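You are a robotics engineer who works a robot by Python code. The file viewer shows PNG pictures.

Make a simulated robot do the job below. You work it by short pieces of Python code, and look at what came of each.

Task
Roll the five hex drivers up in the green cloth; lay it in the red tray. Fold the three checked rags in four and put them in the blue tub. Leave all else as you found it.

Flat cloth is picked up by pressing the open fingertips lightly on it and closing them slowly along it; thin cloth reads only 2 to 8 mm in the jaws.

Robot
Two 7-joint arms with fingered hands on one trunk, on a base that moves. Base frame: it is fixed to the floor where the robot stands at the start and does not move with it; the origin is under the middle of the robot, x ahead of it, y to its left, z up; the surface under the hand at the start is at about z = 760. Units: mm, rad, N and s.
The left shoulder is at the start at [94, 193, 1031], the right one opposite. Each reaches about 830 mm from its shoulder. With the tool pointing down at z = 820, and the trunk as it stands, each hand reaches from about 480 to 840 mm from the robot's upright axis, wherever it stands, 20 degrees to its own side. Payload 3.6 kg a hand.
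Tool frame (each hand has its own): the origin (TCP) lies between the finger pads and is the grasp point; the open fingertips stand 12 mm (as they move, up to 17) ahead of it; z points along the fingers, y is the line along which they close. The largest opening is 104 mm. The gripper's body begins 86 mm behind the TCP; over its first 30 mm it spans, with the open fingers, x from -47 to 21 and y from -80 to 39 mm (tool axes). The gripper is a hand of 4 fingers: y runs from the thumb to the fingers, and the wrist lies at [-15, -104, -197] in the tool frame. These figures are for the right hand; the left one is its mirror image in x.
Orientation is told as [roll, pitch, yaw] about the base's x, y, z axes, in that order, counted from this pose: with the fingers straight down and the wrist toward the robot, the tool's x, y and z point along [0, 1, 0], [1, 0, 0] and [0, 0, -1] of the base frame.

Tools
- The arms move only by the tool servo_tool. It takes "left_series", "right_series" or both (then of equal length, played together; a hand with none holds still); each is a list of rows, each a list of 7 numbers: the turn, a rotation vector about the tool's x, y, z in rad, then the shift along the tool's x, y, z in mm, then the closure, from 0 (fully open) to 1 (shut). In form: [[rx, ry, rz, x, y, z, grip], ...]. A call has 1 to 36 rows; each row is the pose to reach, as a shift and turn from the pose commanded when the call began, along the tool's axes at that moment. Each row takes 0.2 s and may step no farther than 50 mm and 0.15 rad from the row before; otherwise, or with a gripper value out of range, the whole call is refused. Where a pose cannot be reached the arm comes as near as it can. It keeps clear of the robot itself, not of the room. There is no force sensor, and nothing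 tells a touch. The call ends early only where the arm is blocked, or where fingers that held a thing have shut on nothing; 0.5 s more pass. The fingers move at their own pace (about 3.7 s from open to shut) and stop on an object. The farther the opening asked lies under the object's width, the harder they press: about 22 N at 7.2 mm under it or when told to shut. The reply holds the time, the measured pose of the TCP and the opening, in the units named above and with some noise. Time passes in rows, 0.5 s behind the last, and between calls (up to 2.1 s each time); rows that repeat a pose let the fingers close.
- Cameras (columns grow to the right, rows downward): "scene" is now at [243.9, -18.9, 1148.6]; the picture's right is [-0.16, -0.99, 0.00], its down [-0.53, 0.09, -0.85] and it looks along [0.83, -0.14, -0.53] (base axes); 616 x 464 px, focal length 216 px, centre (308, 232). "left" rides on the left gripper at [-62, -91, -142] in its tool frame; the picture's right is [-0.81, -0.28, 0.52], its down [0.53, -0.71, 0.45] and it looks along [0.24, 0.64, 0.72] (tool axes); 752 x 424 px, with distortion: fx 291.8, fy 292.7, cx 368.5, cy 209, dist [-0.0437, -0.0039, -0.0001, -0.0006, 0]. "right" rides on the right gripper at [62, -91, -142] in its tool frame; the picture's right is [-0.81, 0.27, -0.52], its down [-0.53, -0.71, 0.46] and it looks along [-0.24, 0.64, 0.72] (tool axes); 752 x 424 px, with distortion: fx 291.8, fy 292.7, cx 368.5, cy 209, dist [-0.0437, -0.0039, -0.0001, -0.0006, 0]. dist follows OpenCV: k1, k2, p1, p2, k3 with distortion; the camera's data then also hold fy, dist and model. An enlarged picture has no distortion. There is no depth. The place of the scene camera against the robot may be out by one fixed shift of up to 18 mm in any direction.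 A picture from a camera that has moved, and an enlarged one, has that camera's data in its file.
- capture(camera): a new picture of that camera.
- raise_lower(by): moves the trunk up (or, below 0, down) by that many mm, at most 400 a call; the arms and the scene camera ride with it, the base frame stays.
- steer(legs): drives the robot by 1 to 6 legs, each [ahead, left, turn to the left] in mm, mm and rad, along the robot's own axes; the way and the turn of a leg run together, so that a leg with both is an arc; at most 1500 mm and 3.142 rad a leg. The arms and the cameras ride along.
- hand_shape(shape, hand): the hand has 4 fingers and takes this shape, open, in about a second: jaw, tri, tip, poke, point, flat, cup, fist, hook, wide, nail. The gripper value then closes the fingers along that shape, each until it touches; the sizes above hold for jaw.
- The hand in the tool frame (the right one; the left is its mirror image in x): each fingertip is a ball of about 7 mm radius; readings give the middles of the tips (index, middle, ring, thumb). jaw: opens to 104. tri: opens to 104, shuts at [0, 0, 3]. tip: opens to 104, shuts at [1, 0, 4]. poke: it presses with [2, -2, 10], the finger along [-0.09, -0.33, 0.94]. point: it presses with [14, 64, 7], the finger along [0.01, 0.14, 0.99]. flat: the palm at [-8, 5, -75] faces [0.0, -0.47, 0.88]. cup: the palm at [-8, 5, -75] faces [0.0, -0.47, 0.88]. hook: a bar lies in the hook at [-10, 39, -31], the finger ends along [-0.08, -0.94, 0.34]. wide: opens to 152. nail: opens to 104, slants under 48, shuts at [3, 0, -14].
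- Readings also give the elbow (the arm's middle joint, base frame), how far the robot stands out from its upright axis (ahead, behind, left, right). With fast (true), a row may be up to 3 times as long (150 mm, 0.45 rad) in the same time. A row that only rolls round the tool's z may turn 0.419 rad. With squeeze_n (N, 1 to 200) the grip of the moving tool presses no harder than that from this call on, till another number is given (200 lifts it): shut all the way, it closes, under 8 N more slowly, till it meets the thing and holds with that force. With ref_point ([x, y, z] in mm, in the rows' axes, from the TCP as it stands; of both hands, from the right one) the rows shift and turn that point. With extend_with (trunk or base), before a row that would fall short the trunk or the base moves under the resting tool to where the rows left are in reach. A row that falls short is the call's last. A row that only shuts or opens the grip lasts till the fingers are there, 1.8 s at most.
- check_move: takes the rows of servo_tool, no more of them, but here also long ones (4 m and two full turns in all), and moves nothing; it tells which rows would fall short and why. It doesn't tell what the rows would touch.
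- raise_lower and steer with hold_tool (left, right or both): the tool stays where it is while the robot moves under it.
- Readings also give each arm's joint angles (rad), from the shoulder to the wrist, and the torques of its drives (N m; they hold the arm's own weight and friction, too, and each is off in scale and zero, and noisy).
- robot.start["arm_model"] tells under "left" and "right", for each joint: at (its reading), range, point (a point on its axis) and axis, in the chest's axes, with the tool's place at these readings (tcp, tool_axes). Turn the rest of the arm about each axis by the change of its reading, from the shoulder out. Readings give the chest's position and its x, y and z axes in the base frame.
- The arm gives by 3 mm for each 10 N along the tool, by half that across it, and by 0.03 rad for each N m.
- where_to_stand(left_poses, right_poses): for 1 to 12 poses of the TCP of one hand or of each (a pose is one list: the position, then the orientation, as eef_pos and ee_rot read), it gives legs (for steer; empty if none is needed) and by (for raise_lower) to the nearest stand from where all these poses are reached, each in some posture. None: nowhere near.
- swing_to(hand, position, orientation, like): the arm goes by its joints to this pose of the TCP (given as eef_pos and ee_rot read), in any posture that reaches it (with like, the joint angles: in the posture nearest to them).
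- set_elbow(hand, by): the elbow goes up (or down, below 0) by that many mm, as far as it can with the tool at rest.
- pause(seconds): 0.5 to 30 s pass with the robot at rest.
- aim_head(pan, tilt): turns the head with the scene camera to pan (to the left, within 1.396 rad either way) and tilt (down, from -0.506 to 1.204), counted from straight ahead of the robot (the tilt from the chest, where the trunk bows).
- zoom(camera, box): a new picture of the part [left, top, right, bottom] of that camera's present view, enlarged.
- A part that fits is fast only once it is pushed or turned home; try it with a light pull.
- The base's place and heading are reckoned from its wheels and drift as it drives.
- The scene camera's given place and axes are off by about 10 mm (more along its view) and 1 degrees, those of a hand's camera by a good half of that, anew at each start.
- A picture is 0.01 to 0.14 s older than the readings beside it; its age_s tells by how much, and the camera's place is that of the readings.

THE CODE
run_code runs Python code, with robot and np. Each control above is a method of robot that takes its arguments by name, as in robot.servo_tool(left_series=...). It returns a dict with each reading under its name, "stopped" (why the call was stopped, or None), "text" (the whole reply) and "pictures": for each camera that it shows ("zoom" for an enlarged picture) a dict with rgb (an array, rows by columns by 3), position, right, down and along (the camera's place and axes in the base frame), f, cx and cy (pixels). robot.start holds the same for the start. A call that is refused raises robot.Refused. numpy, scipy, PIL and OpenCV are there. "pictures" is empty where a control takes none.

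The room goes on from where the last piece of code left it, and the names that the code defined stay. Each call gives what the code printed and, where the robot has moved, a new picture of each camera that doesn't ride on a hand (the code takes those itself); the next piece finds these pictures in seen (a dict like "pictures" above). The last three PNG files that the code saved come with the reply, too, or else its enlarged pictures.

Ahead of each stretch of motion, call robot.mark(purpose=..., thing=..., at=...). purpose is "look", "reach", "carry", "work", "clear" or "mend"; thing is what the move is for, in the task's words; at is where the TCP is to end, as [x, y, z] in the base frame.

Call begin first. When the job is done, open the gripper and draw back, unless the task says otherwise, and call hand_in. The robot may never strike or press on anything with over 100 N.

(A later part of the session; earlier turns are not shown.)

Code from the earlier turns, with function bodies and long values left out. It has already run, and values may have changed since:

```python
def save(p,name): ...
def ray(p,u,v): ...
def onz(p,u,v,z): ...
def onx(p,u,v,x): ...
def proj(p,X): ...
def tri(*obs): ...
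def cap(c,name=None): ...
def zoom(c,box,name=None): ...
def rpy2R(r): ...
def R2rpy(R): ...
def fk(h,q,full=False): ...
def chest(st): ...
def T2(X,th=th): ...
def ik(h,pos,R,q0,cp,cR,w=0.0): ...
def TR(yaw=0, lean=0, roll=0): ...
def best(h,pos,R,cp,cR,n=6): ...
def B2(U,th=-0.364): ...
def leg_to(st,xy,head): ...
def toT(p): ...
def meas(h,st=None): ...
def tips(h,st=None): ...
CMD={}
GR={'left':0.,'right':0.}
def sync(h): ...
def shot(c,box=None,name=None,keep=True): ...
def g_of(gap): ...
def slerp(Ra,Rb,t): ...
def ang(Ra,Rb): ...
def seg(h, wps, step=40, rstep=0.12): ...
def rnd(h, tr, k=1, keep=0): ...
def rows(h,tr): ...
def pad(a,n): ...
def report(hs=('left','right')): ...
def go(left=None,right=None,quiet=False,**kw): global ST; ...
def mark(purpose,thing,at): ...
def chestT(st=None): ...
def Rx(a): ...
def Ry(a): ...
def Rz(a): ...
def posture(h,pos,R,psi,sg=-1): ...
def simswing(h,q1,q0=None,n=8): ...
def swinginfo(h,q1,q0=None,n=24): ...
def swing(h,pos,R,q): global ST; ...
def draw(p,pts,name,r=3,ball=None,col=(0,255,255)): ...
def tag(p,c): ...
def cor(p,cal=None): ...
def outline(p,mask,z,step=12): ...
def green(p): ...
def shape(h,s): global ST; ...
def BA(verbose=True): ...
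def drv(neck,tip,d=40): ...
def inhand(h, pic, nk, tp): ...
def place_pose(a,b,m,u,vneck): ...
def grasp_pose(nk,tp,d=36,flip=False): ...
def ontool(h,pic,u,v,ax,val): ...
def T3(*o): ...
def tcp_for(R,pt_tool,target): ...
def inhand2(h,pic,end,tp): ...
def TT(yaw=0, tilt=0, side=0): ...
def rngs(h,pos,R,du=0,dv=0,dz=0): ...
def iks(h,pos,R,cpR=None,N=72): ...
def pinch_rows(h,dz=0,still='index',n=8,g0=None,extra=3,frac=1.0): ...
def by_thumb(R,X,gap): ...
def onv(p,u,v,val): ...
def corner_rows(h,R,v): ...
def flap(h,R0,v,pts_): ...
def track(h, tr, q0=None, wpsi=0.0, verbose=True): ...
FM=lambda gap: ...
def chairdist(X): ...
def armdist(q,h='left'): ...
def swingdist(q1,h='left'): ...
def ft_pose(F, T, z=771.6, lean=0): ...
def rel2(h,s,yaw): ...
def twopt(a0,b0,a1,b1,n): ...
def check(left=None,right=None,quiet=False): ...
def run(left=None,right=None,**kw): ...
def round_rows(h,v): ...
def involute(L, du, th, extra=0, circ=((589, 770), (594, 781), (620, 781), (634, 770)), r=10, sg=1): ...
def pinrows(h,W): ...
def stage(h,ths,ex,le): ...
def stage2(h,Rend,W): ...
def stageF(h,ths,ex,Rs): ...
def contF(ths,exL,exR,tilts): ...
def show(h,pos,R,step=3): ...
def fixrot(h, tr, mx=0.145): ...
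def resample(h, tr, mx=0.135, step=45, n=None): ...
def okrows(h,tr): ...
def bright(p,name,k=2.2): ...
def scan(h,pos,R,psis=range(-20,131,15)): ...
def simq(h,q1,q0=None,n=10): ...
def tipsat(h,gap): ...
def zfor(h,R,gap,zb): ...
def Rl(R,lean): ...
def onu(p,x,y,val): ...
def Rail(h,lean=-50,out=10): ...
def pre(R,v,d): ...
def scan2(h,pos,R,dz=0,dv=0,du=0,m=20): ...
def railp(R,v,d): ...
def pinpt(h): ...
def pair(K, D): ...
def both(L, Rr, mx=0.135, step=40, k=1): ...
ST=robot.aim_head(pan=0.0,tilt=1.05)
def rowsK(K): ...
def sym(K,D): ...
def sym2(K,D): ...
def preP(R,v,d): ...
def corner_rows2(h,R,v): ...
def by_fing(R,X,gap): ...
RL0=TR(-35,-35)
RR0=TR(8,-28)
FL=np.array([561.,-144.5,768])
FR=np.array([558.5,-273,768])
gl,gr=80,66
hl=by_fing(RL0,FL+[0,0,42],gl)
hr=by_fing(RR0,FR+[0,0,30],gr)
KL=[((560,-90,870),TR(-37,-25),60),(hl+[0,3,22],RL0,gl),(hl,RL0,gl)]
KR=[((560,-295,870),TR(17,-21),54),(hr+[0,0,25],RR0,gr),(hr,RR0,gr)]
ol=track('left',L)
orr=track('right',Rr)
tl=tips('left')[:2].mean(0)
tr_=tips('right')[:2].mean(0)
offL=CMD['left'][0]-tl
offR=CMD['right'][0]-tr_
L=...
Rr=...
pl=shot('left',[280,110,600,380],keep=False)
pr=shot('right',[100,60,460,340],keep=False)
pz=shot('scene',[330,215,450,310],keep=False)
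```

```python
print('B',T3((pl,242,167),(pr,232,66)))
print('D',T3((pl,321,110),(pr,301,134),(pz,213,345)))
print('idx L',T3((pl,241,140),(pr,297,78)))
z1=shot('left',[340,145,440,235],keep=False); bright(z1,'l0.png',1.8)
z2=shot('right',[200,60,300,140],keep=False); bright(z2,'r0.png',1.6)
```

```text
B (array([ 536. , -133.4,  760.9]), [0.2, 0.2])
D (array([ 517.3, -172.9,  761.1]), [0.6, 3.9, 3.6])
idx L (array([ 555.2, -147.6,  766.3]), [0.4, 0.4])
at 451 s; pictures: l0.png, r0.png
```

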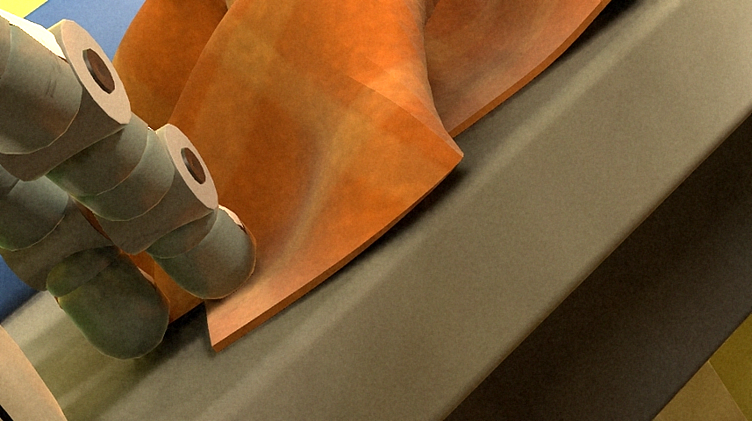

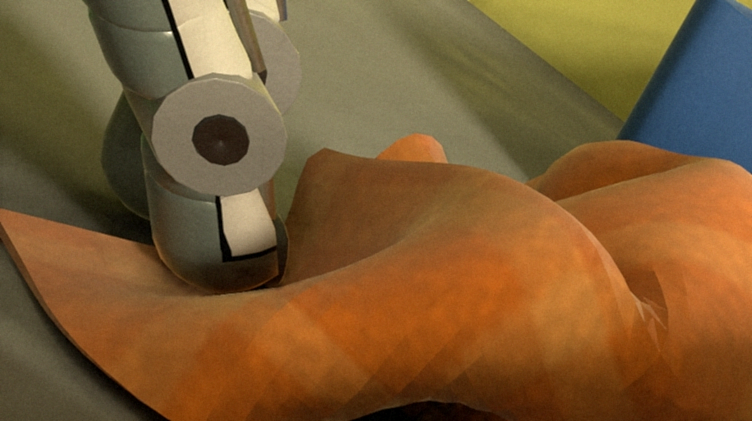

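```python
def idxT(h):
    return np.array(ST[h+'_fingertips'][0],float)
iL=idxT('left'); iR=idxT('right')
zL=(CMD['left'][0]+CMD['left'][1]@iL)[2]-0.8; zR=(CMD['right'][0]+CMD['right'][1]@iR)[2]
x0L=CMD['left'][0]+CMD['left'][1]@iL; x0R=CMD['right'][0]+CMD['right'][1]@iR
print(x0L,x0R)
PL=[(x0L[0],x0L[1]+2,-35),(549,-132,-34),(547,-114,-31),(545,-94,-28),(541,-73,-25),(536,-53,-22),(530,-35,-19),(524,-21,-16),(519,-12,-15)]
PR=[(x0R[0],x0R[1],8),(557,-262,8),(555,-254,8),(552,-242,8),(547,-227,8),(541,-211,8),(533,-196,8),(525,-184,8),(519,-177,8)]
L=[(tcp_for(TR(y,-35),iL,(u,v,zL)),TR(y,-35),GR['left']) for u,v,y in PL]
Rr=[(tcp_for(TR(y,-28),iR,(u,v,zR)),TR(y,-28),GR['right']) for u,v,y in PR]
mark('work','near corners of the orange checked rag',L[-1][0])
run(L,Rr)
print(tips('left'),tips('right'))
pl=shot('left',[280,60,700,340],keep=False); bright(pl,'l0.png',1.6)
pr=shot('right',[60,30,460,340],keep=False); bright(pr,'r0.png',1.4)
pz=shot('scene',[290,215,430,320],keep=False); bright(pz,'s1.png',1.5)
```

```text
[ 550.5 -146.5  767.1] [ 557.3 -264.1  766.3]
left [481.9   8.  744.1] err [0.1 0.3 1. ] rot 0.001 gap 79.9 q [0.55, 0.64, -1.71, 1.82, -1.22, -1.27, 1.92] elb [305.9 326.3 987. ]
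right [ 483.3 -191.9  753. ] err [ 0.  -0.3  1.3] rot 0.009 gap 64.4 q [-0.33, 0.61, -0.49, 2.0, -1.36, -0.52, 1.71] elb [ 110.2 -390.3 1026. ]
[[519.1 -11.7 767.3]
 [523.5   5.  767.3]
 [452.7  41.4 784.2]
 [445.4  17.5 714. ]] [[ 518.9 -177.3  767.8]
 [ 521.2 -195.2  768.7]
 [ 453.7 -221.4  799. ]
 [ 448.8 -197.   731.2]]
at 453 s; pictures: scene, l0.png, r0.png, s1.png
```

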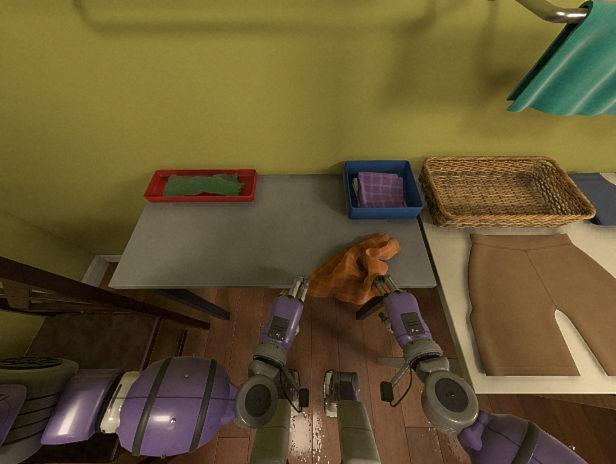

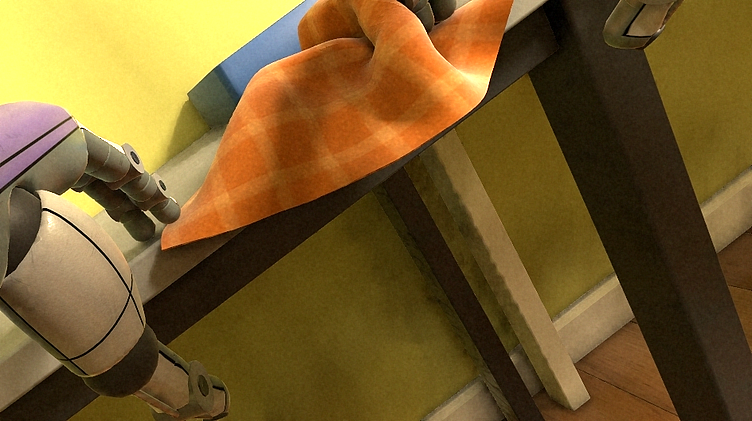

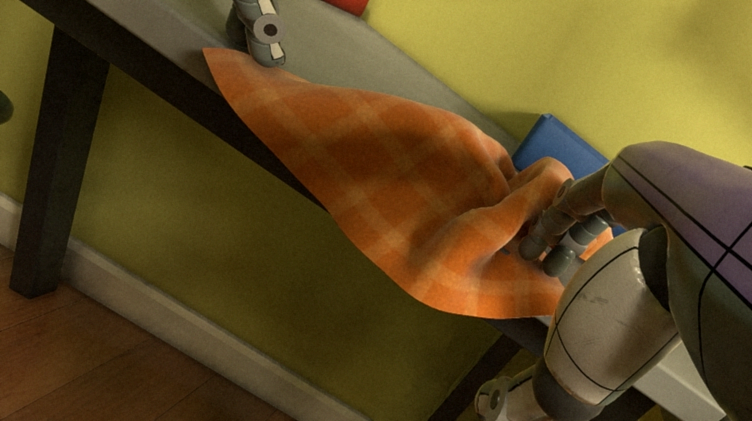

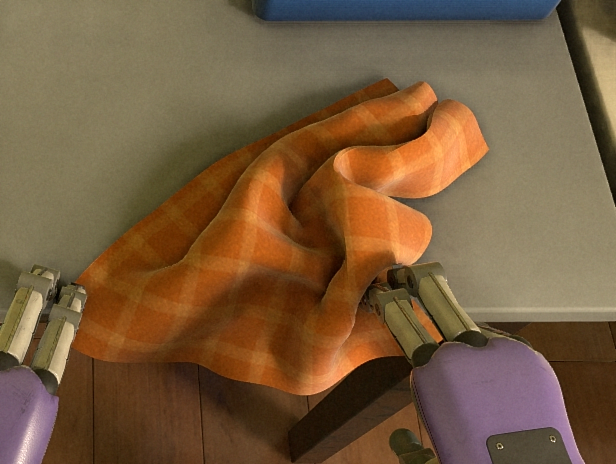

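```python
print('B',T3((pl,161,250),(pr,203,48)))
print('mid',T3((pl,478,103),(pr,440,309),(pz,310,395)))
print('C3',onz(cor(pz),388,79,762),'C4',onz(cor(pz),488,150,762))
pl2=shot('left',[480,20,680,160],keep=False); bright(pl2,'l0.png',1.6)
pl3=shot('left',[330,180,430,280],keep=False); bright(pl3,'l1.png',1.6)
pr2=shot('right',[280,160,420,300],keep=False); bright(pr2,'r0.png',1.5)
print(onz(cor(pl),161,250,761),onz(cor(pr),203,48,761),onz(cor(pl),230,110,762),onz(cor(pl),190,200,762))
```

```text
B (array([507.9,   2.8, 756.5]), [0.0, 0.0])
mid (array([ 476. , -152.1,  731.7]), [0.6, 5.8, 5.4])
C3 [ 665.7 -212.   762. ] C4 [ 615.6 -266.   762. ]
[489.8   1.2 761. ] [498.   -6.1 761. ] [ 935.5 -178.5  762. ] [539.8 -25.7 762. ]
at 453 s; pictures: l0.png, l1.png, r0.png
```

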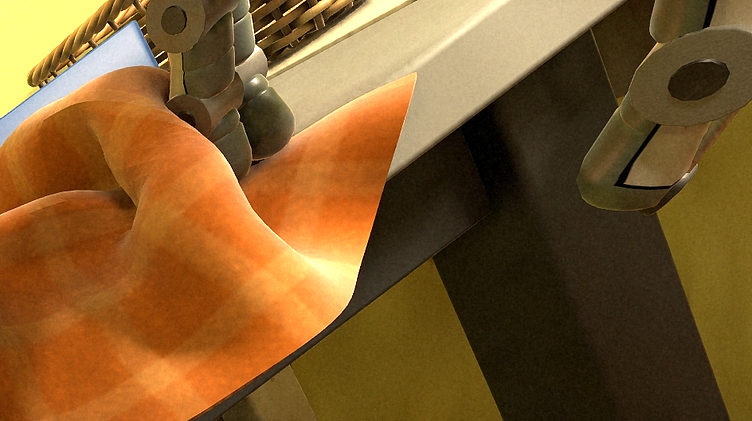

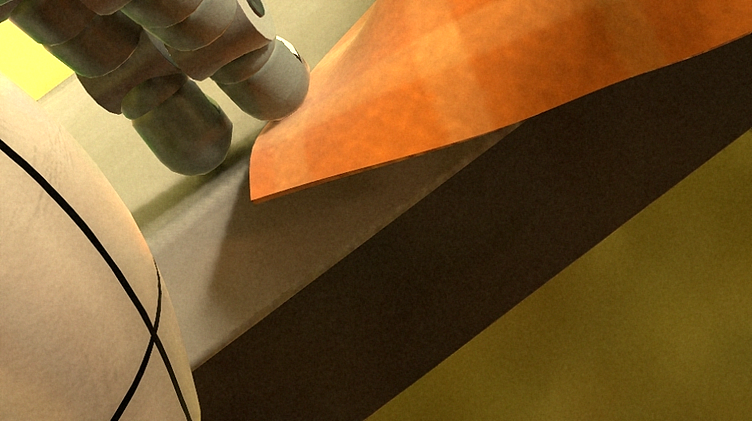

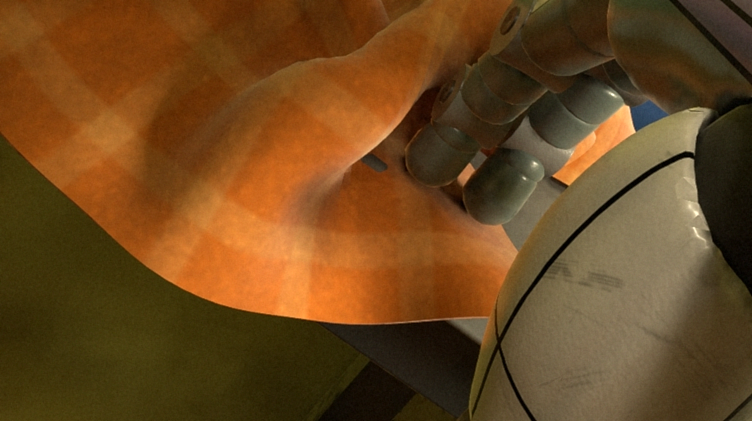

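```python
def curve3(pa,ptsa,pb,ptsb):
    B_=np.array(ptsb,float); s=np.linspace(0,len(B_)-1,200); Q=np.c_[np.interp(s,range(len(B_)),B_[:,0]),np.interp(s,range(len(B_)),B_[:,1])]
    ca,cb=cor(pa),cor(pb)
    for x,y in ptsa:
        o=[tri((ca,x,y),(cb,*q)) for q in Q]; X,e=min(o,key=lambda t:max(t[1])); print((x,y),X,e)
curve3(pl3,[(252,203),(320,182),(400,157),(520,123),(620,83),(750,35)],pr,[(203,48),(212,75),(235,112),(280,165),(330,215),(400,288),(440,309)])
print('C1',onv(cor(pl2),417,72,-216),onv(cor(pl2),417,72,-210),onv(cor(pl2),417,72,-222))
curve3(pl2,[(403,130),(385,195),(370,250),(352,303),(300,345)],pr2,[(0,130),(80,205),(170,280),(240,310),(350,323),(487,317)])
```

```text
(252, 203) [508.2   2.6 755.8] [0.0, 0.0]
(320, 182) [501.1  -8.6 753.7] [0.0, 0.0]
(400, 157) [495.4 -21.  750.8] [0.1, 0.1]
(520, 123) [493.4 -39.1 744.1] [0.0, 0.0]
(620, 83) [491.2 -55.  740.4] [0.1, 0.1]
(750, 35) [494.4 -77.1 732.5] [0.1, 0.1]
C1 [ 493.6 -216.   756.5] [ 488.1 -210.   757.9] [ 499.1 -222.   755.1]
(403, 130) [ 424.7 -130.9  772.4] [0.0, 0.0]
(385, 195) [ 439.1 -138.2  760.6] [0.0, 0.0]
(370, 250) [ 455.8 -147.   747.3] [0.0, 0.0]
(352, 303) [ 481.5 -160.4  730. ] [1.1, 1.1]
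(300, 345) [ 482.5 -146.2  727.6] [0.0, 0.0]
at 453 s; pictures: none, as the robot has not moved
```

```python
RLp=TR(-30,-53); v=-14
W=[((456,10,718),TR(-19,-39),77),((470,0,717),TR(-23,-44),74),((486,-8,716),TR(-27,-49),71),((499,-13,716),RLp,67),((503.5,v,721),RLp,62),((503.5,v,727),RLp,56),((503.5,v,733),RLp,50),((503.5,v,739),RLp,44),((503.5,v,744),RLp,38),((503.5,v,748),RLp,32),((503.5,v,751.5),RLp,26),((503.5,v,754),RLp,20),((503.5,v,755),RLp,15),((503.5,v,755.5),RLp,10),((503.5,v,756),RLp,5),((503.5,v,756),RLp,0)]
L=seg('left',[(CMD['left'][0]+[1,0,6],None,None,1)]+[(by_thumb(R,X,g),R,g,1) for X,R,g in W]+[(None,None,0,1)])
for p,R,gg in L: print((p+tipsat('left',104*(1-gg))@R.T).round().tolist())
print(check(L), [round(ang(a[1],b[1]),2) for a,b in zip(L,L[1:])])
```

```text
[[520.0, -11.0, 773.0], [524.0, 6.0, 773.0], [447.0, 17.0, 720.0]]
[[521.0, -21.0, 774.0], [526.0, -5.0, 775.0], [456.0, 10.0, 718.0]]
[[526.0, -33.0, 777.0], [532.0, -17.0, 778.0], [470.0, 0.0, 717.0]]
[[532.0, -41.0, 779.0], [540.0, -26.0, 780.0], [486.0, -8.0, 716.0]]
[[538.0, -45.0, 780.0], [546.0, -30.0, 780.0], [499.0, -13.0, 716.0]]
[[539.0, -45.0, 781.0], [548.0, -30.0, 781.0], [504.0, -14.0, 721.0]]
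[[536.0, -43.0, 782.0], [545.0, -28.0, 782.0], [504.0, -14.0, 727.0]]
[[533.0, -41.0, 784.0], [542.0, -26.0, 784.0], [504.0, -14.0, 733.0]]
[[530.0, -39.0, 785.0], [539.0, -24.0, 785.0], [504.0, -14.0, 739.0]]
[[527.0, -38.0, 785.0], [536.0, -22.0, 785.0], [504.0, -14.0, 744.0]]
[[524.0, -36.0, 784.0], [532.0, -21.0, 784.0], [504.0, -14.0, 748.0]]
[[521.0, -34.0, 783.0], [529.0, -19.0, 783.0], [504.0, -14.0, 752.0]]
[[518.0, -32.0, 781.0], [526.0, -17.0, 781.0], [504.0, -14.0, 754.0]]
[[515.0, -31.0, 778.0], [524.0, -16.0, 778.0], [504.0, -14.0, 755.0]]
[[512.0, -29.0, 774.0], [521.0, -14.0, 774.0], [504.0, -14.0, 756.0]]
[[510.0, -28.0, 771.0], [518.0, -13.0, 771.0], [504.0, -14.0, 756.0]]
[[507.0, -26.0, 767.0], [516.0, -11.0, 767.0], [504.0, -14.0, 756.0]]
[[507.0, -26.0, 767.0], [516.0, -11.0, 767.0], [504.0, -14.0, 756.0]]
True [np.float64(0.1), np.float64(0.11), np.float64(0.11), np.float64(0.09), np.float64(0.0), np.float64(0.0), np.float64(0.0), np.float64(0.0), np.float64(0.0), np.float64(0.0), np.float64(0.0), np.float64(0.0), np.float64(0.0), np.float64(0.0), np.float64(0.0), np.float64(0.0), np.float64(0.0)]
at 453 s; pictures: scene
```

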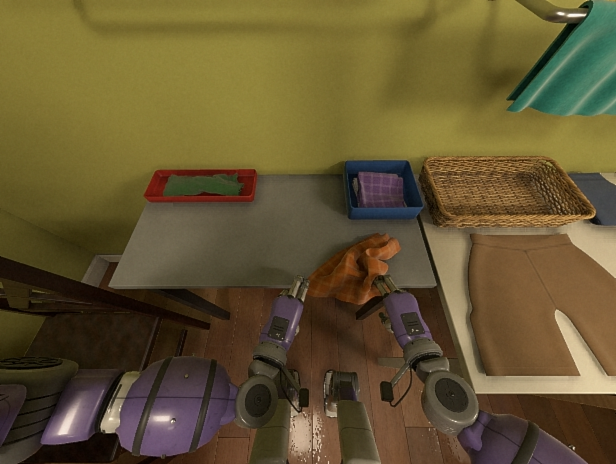

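```python
W=W[:4]+[((503.2,v,z),RLp,g) for z,g in ((721,62),(727,56),(733,50),(739,44),(744,38),(748,32),(751.5,26),(754,20),(755.5,15),(756.5,10),(757,5),(757,0))]
L=seg('left',[(CMD['left'][0]+[1,0,6],None,None,1)]+[(by_thumb(R,X,g),R,g,1) for X,R,g in W]+[(None,None,0,1)])
mark('reach','left corner of the orange checked rag',L[-1][0])
go(L,None,squeeze_n=9)
print(tips('left'))
pl3=shot('left',[310,170,450,280],keep=False); bright(pl3,'l1.png',1.6)
pr=shot('right',[60,30,460,340],keep=False); bright(pr,'r0.png',1.4)
pz=shot('scene',[290,215,430,320],keep=False); bright(pz,'s1.png',1.5)
```

```text
left [504.8 -14.4 766.1] err [0.  0.5 1.7] rot 0.006 gap 0.0 q [0.67, 0.64, -1.83, 1.62, -1.63, -1.22, 2.24] elb [333.5 324.  993. ]
[[503.8 -26.  765.7]
 [515.8 -11.8 767.8]
 [475.7  30.5 792.8]
 [502.8 -13.1 756.2]]
at 458 s; pictures: scene, l1.png, r0.png, s1.png
```

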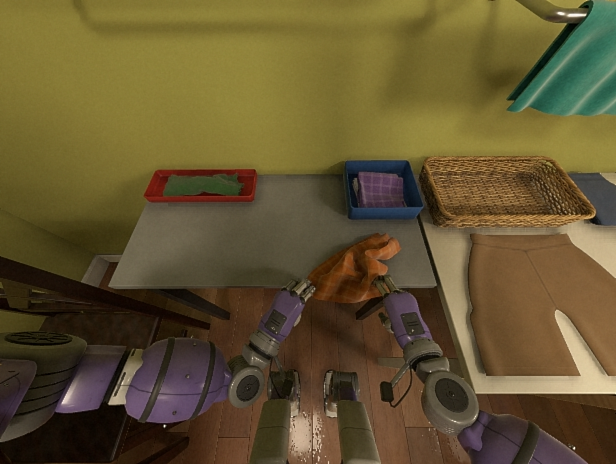

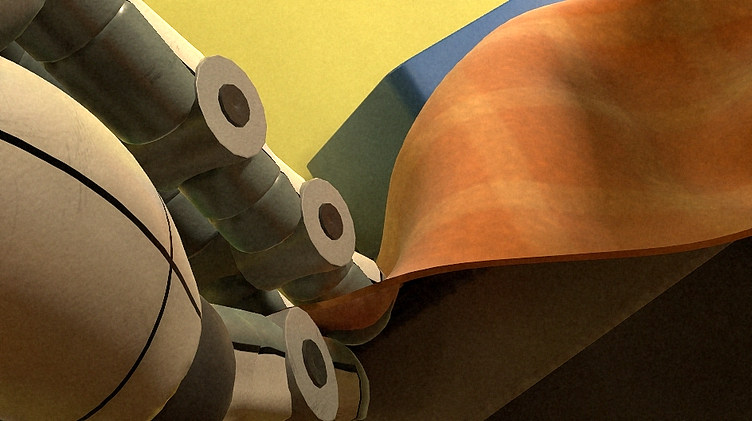

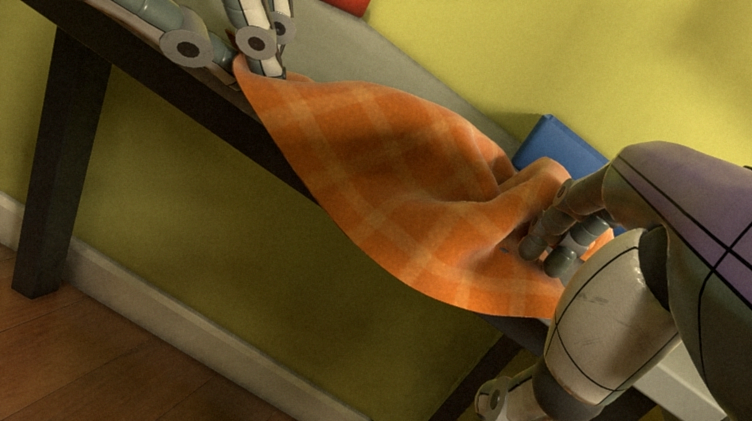

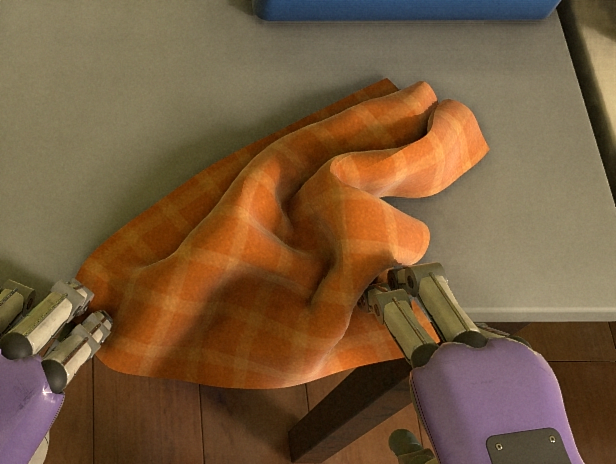

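```python
pl=shot('left',None,keep=False); bright(pl,'l0.png',1.6)
pl2=shot('left',[480,90,700,250],keep=False); bright(pl2,'l1.png',1.6)
pr2=shot('right',[240,160,400,290],keep=False); bright(pr2,'r0.png',1.5)
```

```text
at 458 s; pictures: l0.png, l1.png, r0.png
```

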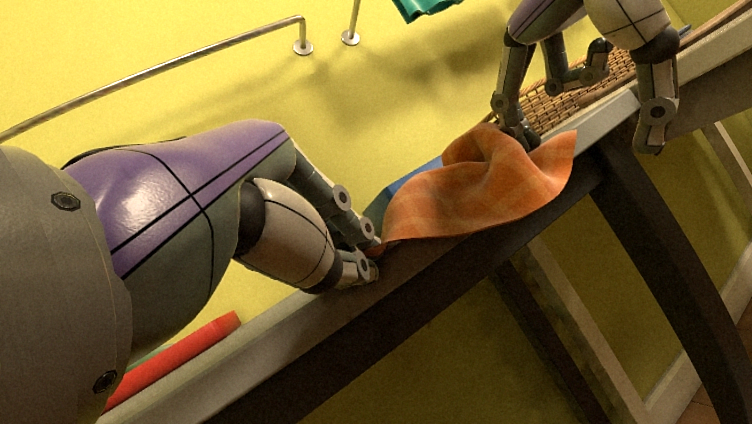

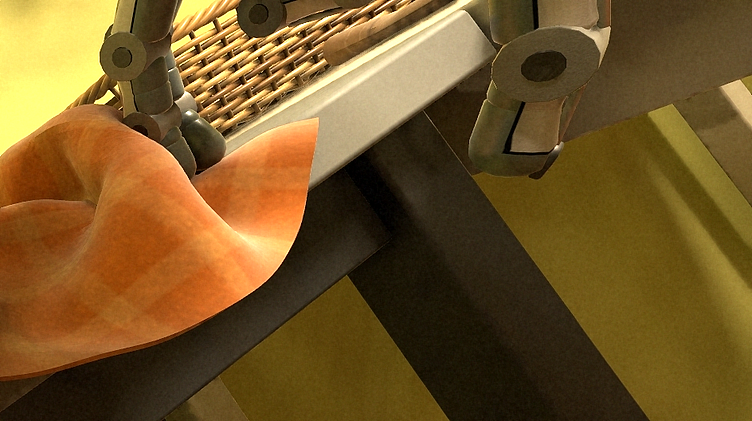

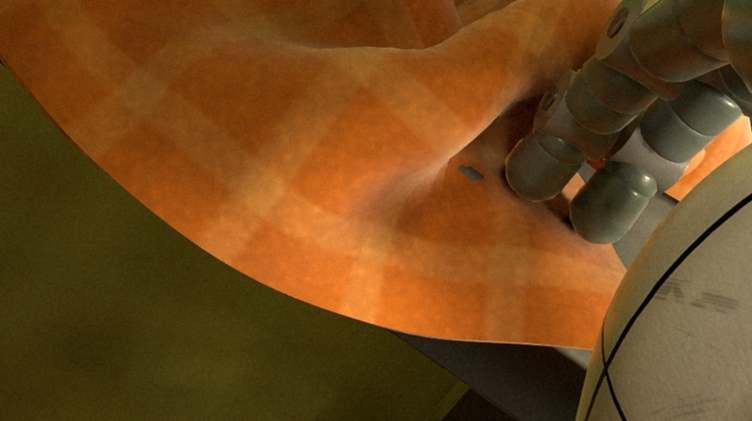

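```python
for x,y in [(625,268),(607,243),(565,195)]: print(onz(cor(pr2),x,y,761),onz(cor(pr2),x,y,759))
curve3(pz,[(408,357),(385,360),(360,368),(330,379),(290,387)],pr2,[(100,170),(200,248),(290,297),(385,330),(490,343),(590,348),(680,349)])
curve3(pl2,[(318,119),(312,170),(305,210),(285,258),(250,295)],pz,[(470,353),(440,354),(408,357),(385,360),(360,368),(330,379),(290,387),(240,387)])
print('side',onz(cor(pz),437,338,760),onz(cor(pz),428,318,760))
print('mid finger',T3((pl2,205,147),(pr2,604,208)),tips('right')[1])
```

```text
[ 520.9 -206.3  761. ] [ 525.9 -207.7  759. ]
[ 526.7 -201.   761. ] [ 531.8 -202.3  759. ]
[ 535.6 -188.2  761. ] [ 540.9 -189.2  759. ]
(408, 357) [ 491.7 -199.3  752.1] [0.1, 0.1]
(385, 360) [ 491.7 -188.7  744.2] [0.1, 0.1]
(360, 368) [ 488.6 -175.4  737.9] [0.1, 0.1]
(330, 379) [ 483.  -158.3  734.5] [0.1, 0.1]
(290, 387) [ 478.7 -135.2  733.3] [0.1, 0.1]
(318, 119) [ 491.2 -205.7  757.6] [0.1, 0.1]
(312, 170) [ 492.1 -192.9  745.8] [0.1, 0.1]
(305, 210) [ 489.5 -178.5  738. ] [0.0, 0.0]
(285, 258) [ 483.  -155.7  732.2] [0.1, 0.1]
(250, 295) [ 479.2 -135.2  730.9] [0.1, 0.1]
side [ 500.4 -214.7  760. ] [ 511.6 -211.6  760. ]
mid finger (array([ 520.2, -194.1,  768.8]), [0.8, 0.8]) [ 520.8 -194.4  768.7]
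at 458 s; pictures: none, as the robot has not moved
```

```python
RRp=TR(20,-53); v=-198.5
W=[((458,-201,729),TR(10,-34),61),((468,-203,725),TR(13,-40),58),((479,-203,722),TR(16,-46),55),((491,-201,721),TR(19,-51),53),((500,-199,724),RRp,49)]+[((501.7,v,z),RRp,g) for z,g in ((731,44),(738,38),(744,32),(749,26),(753,20),(755.5,15),(757,10),(758,5),(758,0))]
Rr=seg('right',[(CMD['right'][0]+[0,0,5],None,None,1)]+[(by_thumb(R,X,g),R,g,1) for X,R,g in W]+[(None,None,0,1)])
for p,R,gg in Rr: print((p+tipsat('right',104*(1-gg))@R.T).round().tolist())
mark('reach','right corner of the orange checked rag',Rr[-1][0])
run(None,Rr,squeeze_n=9)
print(tips('right'))
pr3=shot('right',[290,170,430,280],keep=False); bright(pr3,'r1.png',1.6)
pl=shot('left',[330,60,700,300],keep=False); bright(pl,'l0.png',1.5)
pz=shot('scene',[290,215,430,320],keep=False); bright(pz,'s1.png',1.5)
```

```text
[[519.0, -178.0, 772.0], [521.0, -195.0, 772.0], [450.0, -196.0, 735.0]]
[[518.0, -182.0, 770.0], [521.0, -199.0, 770.0], [458.0, -201.0, 729.0]]
[[520.0, -182.0, 771.0], [524.0, -199.0, 771.0], [468.0, -203.0, 725.0]]
[[523.0, -181.0, 771.0], [528.0, -198.0, 771.0], [479.0, -203.0, 722.0]]
[[529.0, -179.0, 772.0], [534.0, -195.0, 773.0], [491.0, -201.0, 721.0]]
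[[533.0, -178.0, 774.0], [539.0, -194.0, 774.0], [500.0, -199.0, 724.0]]
[[532.0, -178.0, 777.0], [538.0, -195.0, 777.0], [502.0, -198.0, 731.0]]
[[529.0, -179.0, 779.0], [535.0, -196.0, 779.0], [502.0, -198.0, 738.0]]
[[525.0, -181.0, 780.0], [531.0, -197.0, 780.0], [502.0, -198.0, 744.0]]
[[522.0, -182.0, 780.0], [528.0, -198.0, 780.0], [502.0, -198.0, 749.0]]
[[519.0, -183.0, 780.0], [525.0, -199.0, 780.0], [502.0, -198.0, 753.0]]
[[516.0, -184.0, 778.0], [522.0, -200.0, 778.0], [502.0, -198.0, 756.0]]
[[513.0, -185.0, 776.0], [519.0, -202.0, 776.0], [502.0, -198.0, 757.0]]
[[510.0, -186.0, 773.0], [516.0, -203.0, 773.0], [502.0, -198.0, 758.0]]
[[507.0, -187.0, 769.0], [513.0, -204.0, 769.0], [502.0, -198.0, 758.0]]
[[507.0, -187.0, 769.0], [513.0, -204.0, 769.0], [502.0, -198.0, 758.0]]
right [ 503.4 -198.3  765.7] err [-0.  -0.4  0.3] rot 0.007 gap 0.0 q [-0.07, 0.77, -0.79, 1.62, -2.23, -0.91, 2.67] elb [ 178.1 -425.5 1023. ]
[[ 507.2 -187.3  766.4]
 [ 514.3 -203.4  768.3]
 [ 465.5 -238.9  793.4]
 [ 501.1 -199.1  756.6]]
at 461 s; pictures: scene, r1.png, l0.png, s1.png
```

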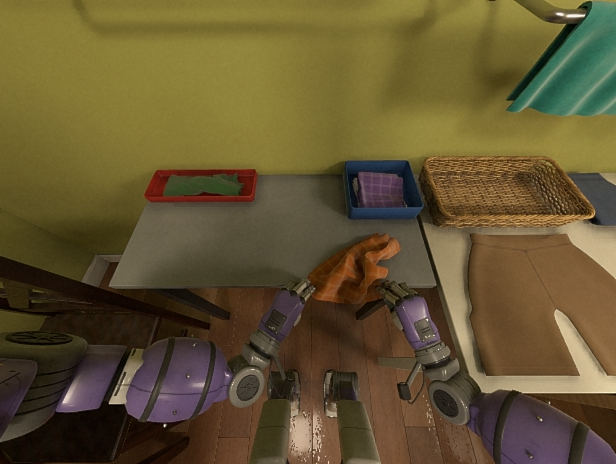

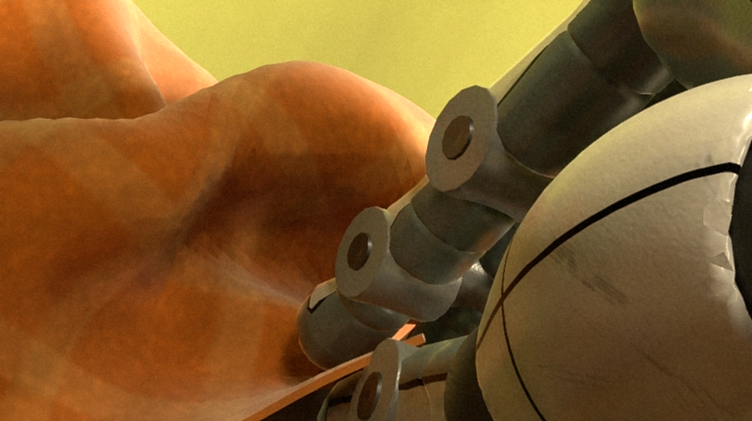

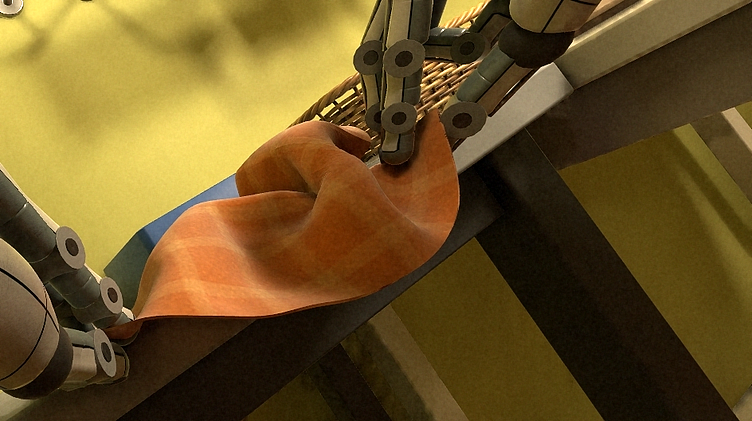

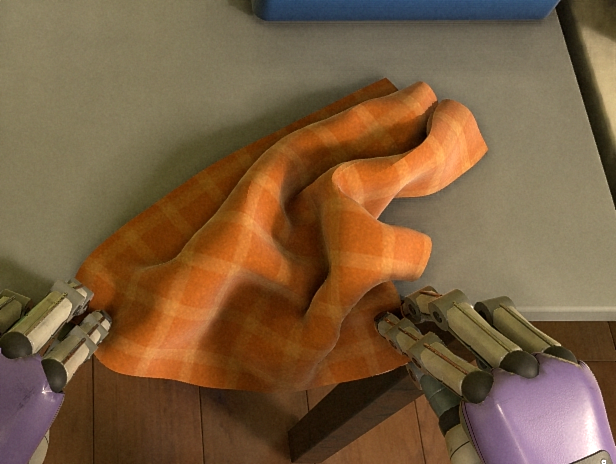

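```python
print(pinpt('left'),pinpt('right'))
np.set_printoptions(precision=2,suppress=True)
def plan(K,Ds):
    L=[];Rr=[]
    for k,D in zip(K,Ds):
        a,b=pair([k],D); L+=a; Rr+=b
    return L,Rr
K=[((509,-106,800),0,TR(-28,-50),TR(20,-50)),
   ((545,-90,900),8,TR(-30,-35),TR(12,-30)),
   ((585,-55,990),35,TR(-48,-22),TT(-8,-10,12)),
   ((602,-15,1040),65,TR(-68,-18),TT(-28,0,22)),
   ((603,15,1050),90,TR(-84,-18),TT(-42,3,26))]
Ds=[184,192,195,195,195]
L,Rr=both(*plan(K,Ds),mx=0.13,step=40,k=1)
print(len(L),check(L,Rr))
ol=track('left',L); orr=track('right',Rr)
print([round(armdist(x[1])) for x in ol])
K2=[((603,45,1015),90,TR(-84,-18),TT(-42,3,22)),((603,100,955),90,TR(-85,-14),TT(-42,0,22)),((603,155,895),90,TR(-86,-8),TT(-42,0,26)),((603,100,850),90,TR(-88,4),TT(-42,-3,34)),((603,25,775),90,TR(-88,15),TT(-48,0,33))]
A,B_=pair(K2,195)
o2=track('left',A,q0=ol[-1][1]); print([round(armdist(x[1])) for x in o2]); o3=track('right',B_,q0=orr[-1][1])
```

```text
[506.8 -16.1 760.1] [ 505.7 -197.1  761.1]
14 rows: right hand would fall short: row 5, 6, 7, 8, 9, 10, 11, 12, 13, 14 (row 5: joint 4 at its end (1 is at the shoulder); short by 22.0 mm and 0.105 rad; another posture of the arm reaches the last pose; with extend_with the robot loo
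14 False
62 [0.7, 0.71, -1.81, 1.83, -1.5, -1.18, 2.08] step 0.22 [ 337.  344. 1009.]
70 [0.8, 0.8, -1.82, 2.04, -1.31, -1.12, 1.92] step 0.21 [ 352.  366. 1033.]
78 [0.93, 0.87, -1.83, 2.22, -1.06, -1.08, 1.78] step 0.24 [ 371.  383. 1061.]
82 [1.05, 0.93, -1.79, 2.34, -0.79, -1.04, 1.63] step 0.27 [ 385.  394. 1086.]
90 [1.25, 0.98, -1.83, 2.39, -0.57, -0.94, 1.58] step 0.22 [ 405.  406. 1123.]
94 [1.43, 1.02, -1.84, 2.4, -0.34, -0.8, 1.49] step 0.23 [ 415.  414. 1156.]
98 [1.64, 1.04, -1.9, 2.36, -0.1, -0.66, 1.41] step 0.24 [ 426.  417. 1192.]
102 [1.87, 1.03, -1.99, 2.3, 0.17, -0.51, 1.28] step 0.26 [ 437.  415. 1229.]
110 [2.13, 0.96, -2.2, 2.22, 0.28, -0.33, 1.27] step 0.27 [ 451.  404. 1276.]
118 [2.32, 0.87, -2.37, 2.12, 0.32, -0.13, 1.31] step 0.2 [ 462.  387. 1317.]
126 [2.45, 0.75, -2.5, 2.01, 0.58, 0.08, 1.1] step 0.27 [ 472.  363. 1352.]
130 [2.48, 0.68, -2.53, 1.9, 0.36, 0.26, 1.33] step 0.23 [ 480.  345. 1366.]
130 [2.45, 0.65, -2.5, 1.78, 0.22, 0.43, 1.41] step 0.17 [ 489.  336. 1363.]
130 [2.41, 0.6, -2.46, 1.67, 0.17, 0.59, 1.41] step 0.16 [ 499.  324. 1358.]
110 [-0.14, 0.87, -0.74, 1.84, -2.06, -0.8, 2.51] step 0.22 [ 174. -448. 1047.]
98 [-0.22, 0.93, -0.64, 2.09, -1.69, -0.67, 2.16] step 0.37 [ 167. -462. 1066.]
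86 [-0.19, 0.99, -0.63, 2.31, -1.19, -0.71, 1.72] step 0.49 [ 181. -476. 1079.]
74 [-0.09, 1.03, -0.65, 2.49, -0.77, -0.87, 1.38] step 0.42 [ 201. -481. 1079.]
out of reach
[211, 188, 173, 168, 177, 195, 222, 255, 299, 336, 367, 386, 392, 398]
130 [2.34, 0.66, -2.49, 1.64, 0.16, 0.62, 1.32] step 0.1 [ 498.  339. 1336.]
134 [2.24, 0.68, -2.56, 1.53, 0.13, 0.69, 1.2] step 0.11 [ 500.  346. 1309.]
134 [2.09, 0.72, -2.51, 1.39, -0.04, 0.74, 1.22] step 0.18 [ 500.  355. 1271.]
138 [2.05, 0.48, -2.54, 1.39, -0.23, 0.54, 1.49] step 0.27 [ 538.  292. 1265.]
142 [1.88, 0.14, -2.56, 1.17, -0.45, 0.45, 1.87] step 0.38 [ 564.  190. 1214.]
[366, 325, 283, 338, 395]
82 [1.75, 0.13, -1.55, 2.29, 1.12, -1.95, 2.88] step 1.89 [ 564. -234. 1201.]
82 [1.66, -0.05, -1.72, 2.08, 0.93, -1.89, 2.92] step 0.21 [ 554. -179. 1169.]
82 [1.57, -0.17, -1.84, 1.85, 0.79, -1.71, 2.92] step 0.23 [ 537. -143. 1140.]
78 [1.43, 0.08, -1.95, 2.03, 0.46, -1.62, 3.0] step 0.33 [ 527. -222. 1095.]
78 [1.31, 0.32, -1.99, 2.0, 0.35, -1.44, 2.95] step 0.24 [ 498. -296. 1067.]
at 461 s; pictures: scene
```

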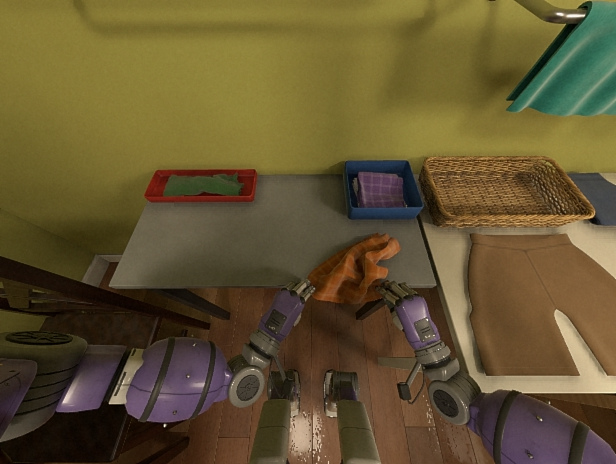

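```python
print([np.round(j['range'],2).tolist() for j in robot.start['arm_model']['right']['joints']] if 'joints' in robot.start['arm_model']['right'] else robot.start['arm_model']['right'].keys())
K=[((514,-106,795),0,TR(-28,-50),TR(20,-49)),
   ((580,-92,860),0,TR(-28,-36),TR(20,-33)),
   ((650,-60,940),3,TR(-28,-26),TT(16,-18,8)),
   ((682,-8,1030),12,TR(-32,-24),TT(5,-10,22)),
   ((660,50,1052),45,TR(-54,-22),TT(-15,-3,35)),
   ((603,72,1050),90,TR(-84,-18),TT(-40,3,38))]
Ds=[184,190,194,195,195,195]
L,Rr=both(*plan(K,Ds),mx=0.13,step=40,k=1)
print(len(L),check(L,Rr))
ol=track('left',L); orr=track('right',Rr)
print([round(armdist(x[1])) for x in ol])
K2=[((603,100,1015),90,TR(-84,-18),TT(-40,3,36)),((603,150,955),90,TR(-85,-14),TT(-40,0,34)),((603,205,895),90,TR(-86,-8),TT(-40,0,34)),((603,150,850),90,TR(-88,4),TT(-42,-3,36)),((603,80,775),90,TR(-88,15),TT(-48,0,35))]
A,B_=pair(K2,195)
o2=track('left',A,q0=ol[-1][1]); print([round(armdist(x[1])) for x in o2]); o3=track('right',B_,q0=orr[-1][1])
```

```text
dict_keys(['at', 'range', 'point', 'axis', 'slides', 'tcp', 'tool_axes'])
17 True
66 [0.73, 0.71, -1.83, 1.82, -1.47, -1.18, 2.09] step 0.21 [ 345.  343. 1011.]
74 [0.84, 0.79, -1.81, 2.01, -1.24, -1.1, 1.93] step 0.23 [ 362.  363. 1034.]
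82 [1.0, 0.84, -1.83, 2.14, -0.97, -1.05, 1.81] step 0.28 [ 388.  375. 1063.]
86 [1.12, 0.89, -1.79, 2.23, -0.72, -1.0, 1.7] step 0.25 [ 403.  386. 1090.]
90 [1.28, 0.93, -1.79, 2.27, -0.48, -0.96, 1.62] step 0.24 [ 419.  395. 1121.]
94 [1.47, 0.96, -1.82, 2.29, -0.24, -0.91, 1.56] step 0.24 [ 433.  402. 1157.]
98 [1.66, 1.01, -1.88, 2.29, -0.07, -0.82, 1.53] step 0.19 [ 436.  411. 1194.]
98 [1.76, 1.07, -1.85, 2.27, 0.12, -0.71, 1.4] step 0.19 [ 425.  422. 1215.]
98 [1.85, 1.12, -1.84, 2.24, 0.33, -0.62, 1.25] step 0.2 [ 415.  430. 1232.]
102 [2.05, 1.13, -1.99, 2.17, 0.52, -0.44, 1.09] step 0.2 [ 411.  433. 1259.]
110 [2.31, 1.08, -2.27, 2.07, 0.72, -0.21, 0.93] step 0.28 [ 415.  427. 1296.]
122 [2.53, 0.95, -2.56, 1.97, 0.56, 0.05, 1.15] step 0.3 [ 427.  407. 1341.]
122 [2.51, 0.94, -2.54, 1.88, 0.1, 0.22, 1.56] step 0.46 [ 431.  404. 1340.]
122 [2.47, 0.91, -2.5, 1.81, 0.02, 0.36, 1.58] step 0.14 [ 440.  398. 1339.]
122 [2.44, 0.87, -2.46, 1.76, -0.02, 0.48, 1.57] step 0.12 [ 451.  389. 1338.]
122 [2.4, 0.83, -2.42, 1.7, -0.06, 0.59, 1.55] step 0.12 [ 462.  380. 1336.]
122 [2.37, 0.78, -2.38, 1.64, -0.08, 0.71, 1.53] step 0.11 [ 475.  368. 1334.]
102 [-0.13, 0.85, -0.7, 1.85, -2.04, -0.73, 2.5] step 0.23 [ 173. -445. 1044.]
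86 [-0.17, 0.88, -0.56, 2.05, -1.65, -0.51, 2.15] step 0.38 [ 172. -454. 1053.]
86 [0.08, 1.04, -0.75, 2.2, -1.04, -0.6, 1.72] step 0.61 [ 230. -482. 1075.]
82 [0.31, 1.09, -0.86, 2.29, -0.6, -0.7, 1.44] step 0.44 [ 268. -490. 1085.]
78 [0.55, 1.08, -0.94, 2.35, -0.26, -0.84, 1.27] step 0.34 [ 305. -488. 1090.]
74 [0.76, 1.04, -0.98, 2.37, 0.03, -1.0, 1.16] step 0.28 [ 342. -480. 1092.]
70 [0.87, 0.98, -0.94, 2.38, 0.22, -1.1, 1.14] step 0.2 [ 366. -470. 1091.]
66 [0.94, 0.92, -0.88, 2.38, 0.37, -1.2, 1.18] step 0.15 [ 386. -458. 1089.]
62 [0.99, 0.85, -0.83, 2.38, 0.48, -1.29, 1.25] step 0.11 [ 404. -444. 1085.]
58 [1.03, 0.77, -0.82, 2.41, 0.52, -1.42, 1.36] step 0.13 [ 421. -425. 1077.]
54 [1.04, 0.68, -0.82, 2.44, 0.52, -1.56, 1.49] step 0.14 [ 435. -402. 1066.]
50 [1.04, 0.58, -0.83, 2.47, 0.52, -1.69, 1.63] step 0.14 [ 446. -376. 1054.]
46 [1.04, 0.47, -0.85, 2.49, 0.5, -1.82, 1.76] step 0.13 [ 455. -345. 1042.]
42 [1.06, 0.34, -0.89, 2.49, 0.47, -1.99, 1.87] step 0.17 [ 467. -304. 1034.]
54 [1.28, 0.34, -1.1, 2.47, 0.64, -1.99, 2.24] step 0.37 [ 506. -302. 1081.]
62 [1.44, 0.28, -1.24, 2.44, 0.79, -1.98, 2.54] step 0.29 [ 532. -282. 1117.]
66 [1.53, 0.19, -1.32, 2.4, 0.9, -1.97, 2.76] step 0.22 [ 546. -254. 1138.]
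[208, 186, 171, 169, 178, 199, 225, 241, 256, 278, 304, 328, 329, 334, 341, 348, 356]
122 [2.28, 0.83, -2.38, 1.59, -0.09, 0.74, 1.44] step 0.09 [ 472.  378. 1311.]
126 [2.17, 0.84, -2.42, 1.47, -0.11, 0.8, 1.32] step 0.13 [ 475.  381. 1286.]
130 [2.04, 0.82, -2.42, 1.3, -0.17, 0.86, 1.23] step 0.17 [ 481.  378. 1256.]
138 [2.05, 0.58, -2.55, 1.36, -0.24, 0.61, 1.41] step 0.25 [ 524.  320. 1263.]
138 [1.87, 0.3, -2.5, 1.21, -0.58, 0.48, 1.84] step 0.44 [ 556.  238. 1212.]
[324, 286, 250, 307, 353]
66 [1.49, 0.11, -1.42, 2.28, 0.8, -1.94, 2.75] step 0.11 [ 541. -228. 1124.]
66 [1.42, -0.04, -1.6, 2.06, 0.61, -1.87, 2.77] step 0.22 [ 527. -181. 1101.]
66 [1.35, -0.18, -1.71, 1.77, 0.52, -1.71, 2.76] step 0.29 [ 507. -138. 1084.]
66 [1.28, -0.0, -1.81, 1.89, 0.37, -1.65, 2.86] step 0.18 [ 501. -193. 1058.]
70 [1.23, 0.19, -1.9, 1.88, 0.35, -1.45, 2.9] step 0.2 [ 490. -256. 1045.]
at 461 s; pictures: scene
```

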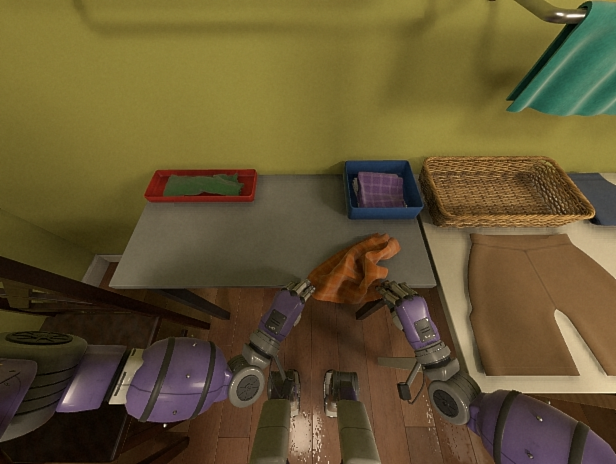

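```python
np.set_printoptions(precision=1,suppress=True)
print(np.round(robot.start['arm_model']['right']['range'],2).tolist())
K=[((514,-106,795),0,TR(-28,-50),TR(20,-49)),
   ((578,-92,862),0,TR(-28,-36),TR(20,-33)),
   ((645,-58,945),3,TR(-28,-26),TT(16,-18,8)),
   ((678,-5,1025),12,TR(-32,-24),TT(7,-10,22)),
   ((672,32,1048),28,TR(-42,-23),TT(-3,-6,31))]
L,Rr=both(*plan(K,[184,190,193,194,194]),mx=0.12,step=34,k=1)
mark('carry','orange checked rag, to let it hang flat',L[-1][0])
run(L,Rr)
pl=shot('left',None,keep=False); bright(pl,'l0.png',1.5)
pr=shot('right',None,keep=False); bright(pr,'r0.png',1.4)
```

```text
[[-1.15, 2.97], [-0.4, 2.57], [-2.57, 2.57], [0.03, 2.51], [-2.86, 2.86], [-2.01, 2.01], [-3.0, 3.0]]
left [ 717.6  117.8 1054.5] err [-0.   0.2  1.6] rot 0.004 gap 0.0 q [2.02, 1.19, -1.88, 2.07, 1.12, -0.35, 0.44] elb [ 395.6  441.8 1255. ]
right [ 627.3  -55.6 1052. ] err [-0.7  0.5  0. ] rot 0.001 gap 0.0 q [0.91, 0.56, -0.66, 2.45, 0.49, -1.59, 1.36] elb [ 420. -375. 1031.]
at 466 s; pictures: scene, l0.png, r0.png
```

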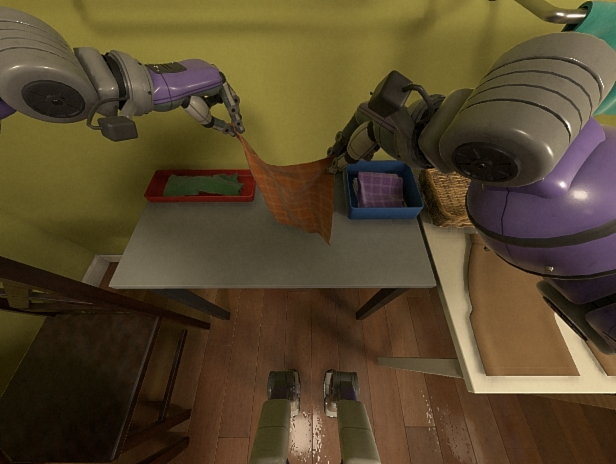

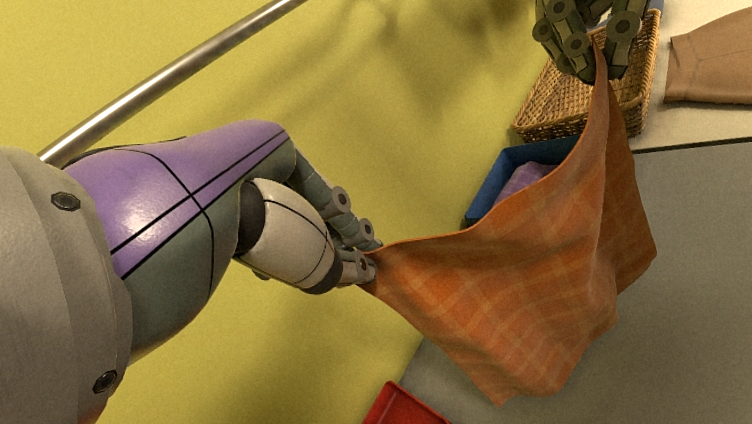

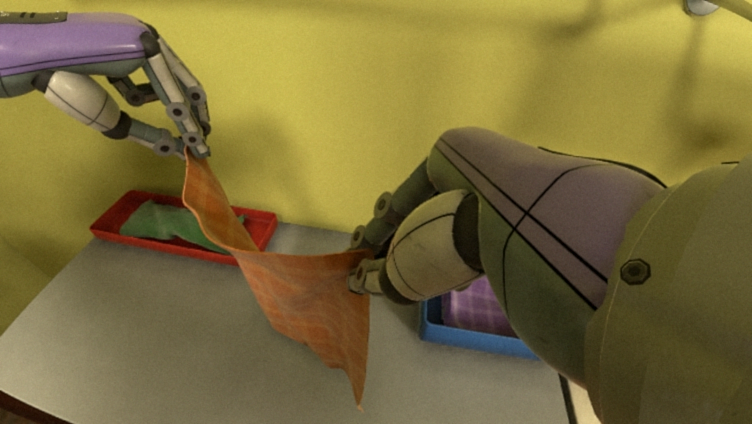

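```python
pz=shot('scene',[220,120,360,255],keep=False); bright(pz,'s1.png',1.6)
zl=shot('left',[350,20,700,420],keep=False); bright(zl,'l1.png',1.6)
zr=shot('right',[160,120,420,420],keep=False); bright(zr,'r1.png',1.5)
print(pinpt('left'),pinpt('right'))
```

```text
[ 717.5  117.6 1048. ] [ 626.5  -53.6 1048. ]
at 469 s; pictures: s1.png, l1.png, r1.png
```

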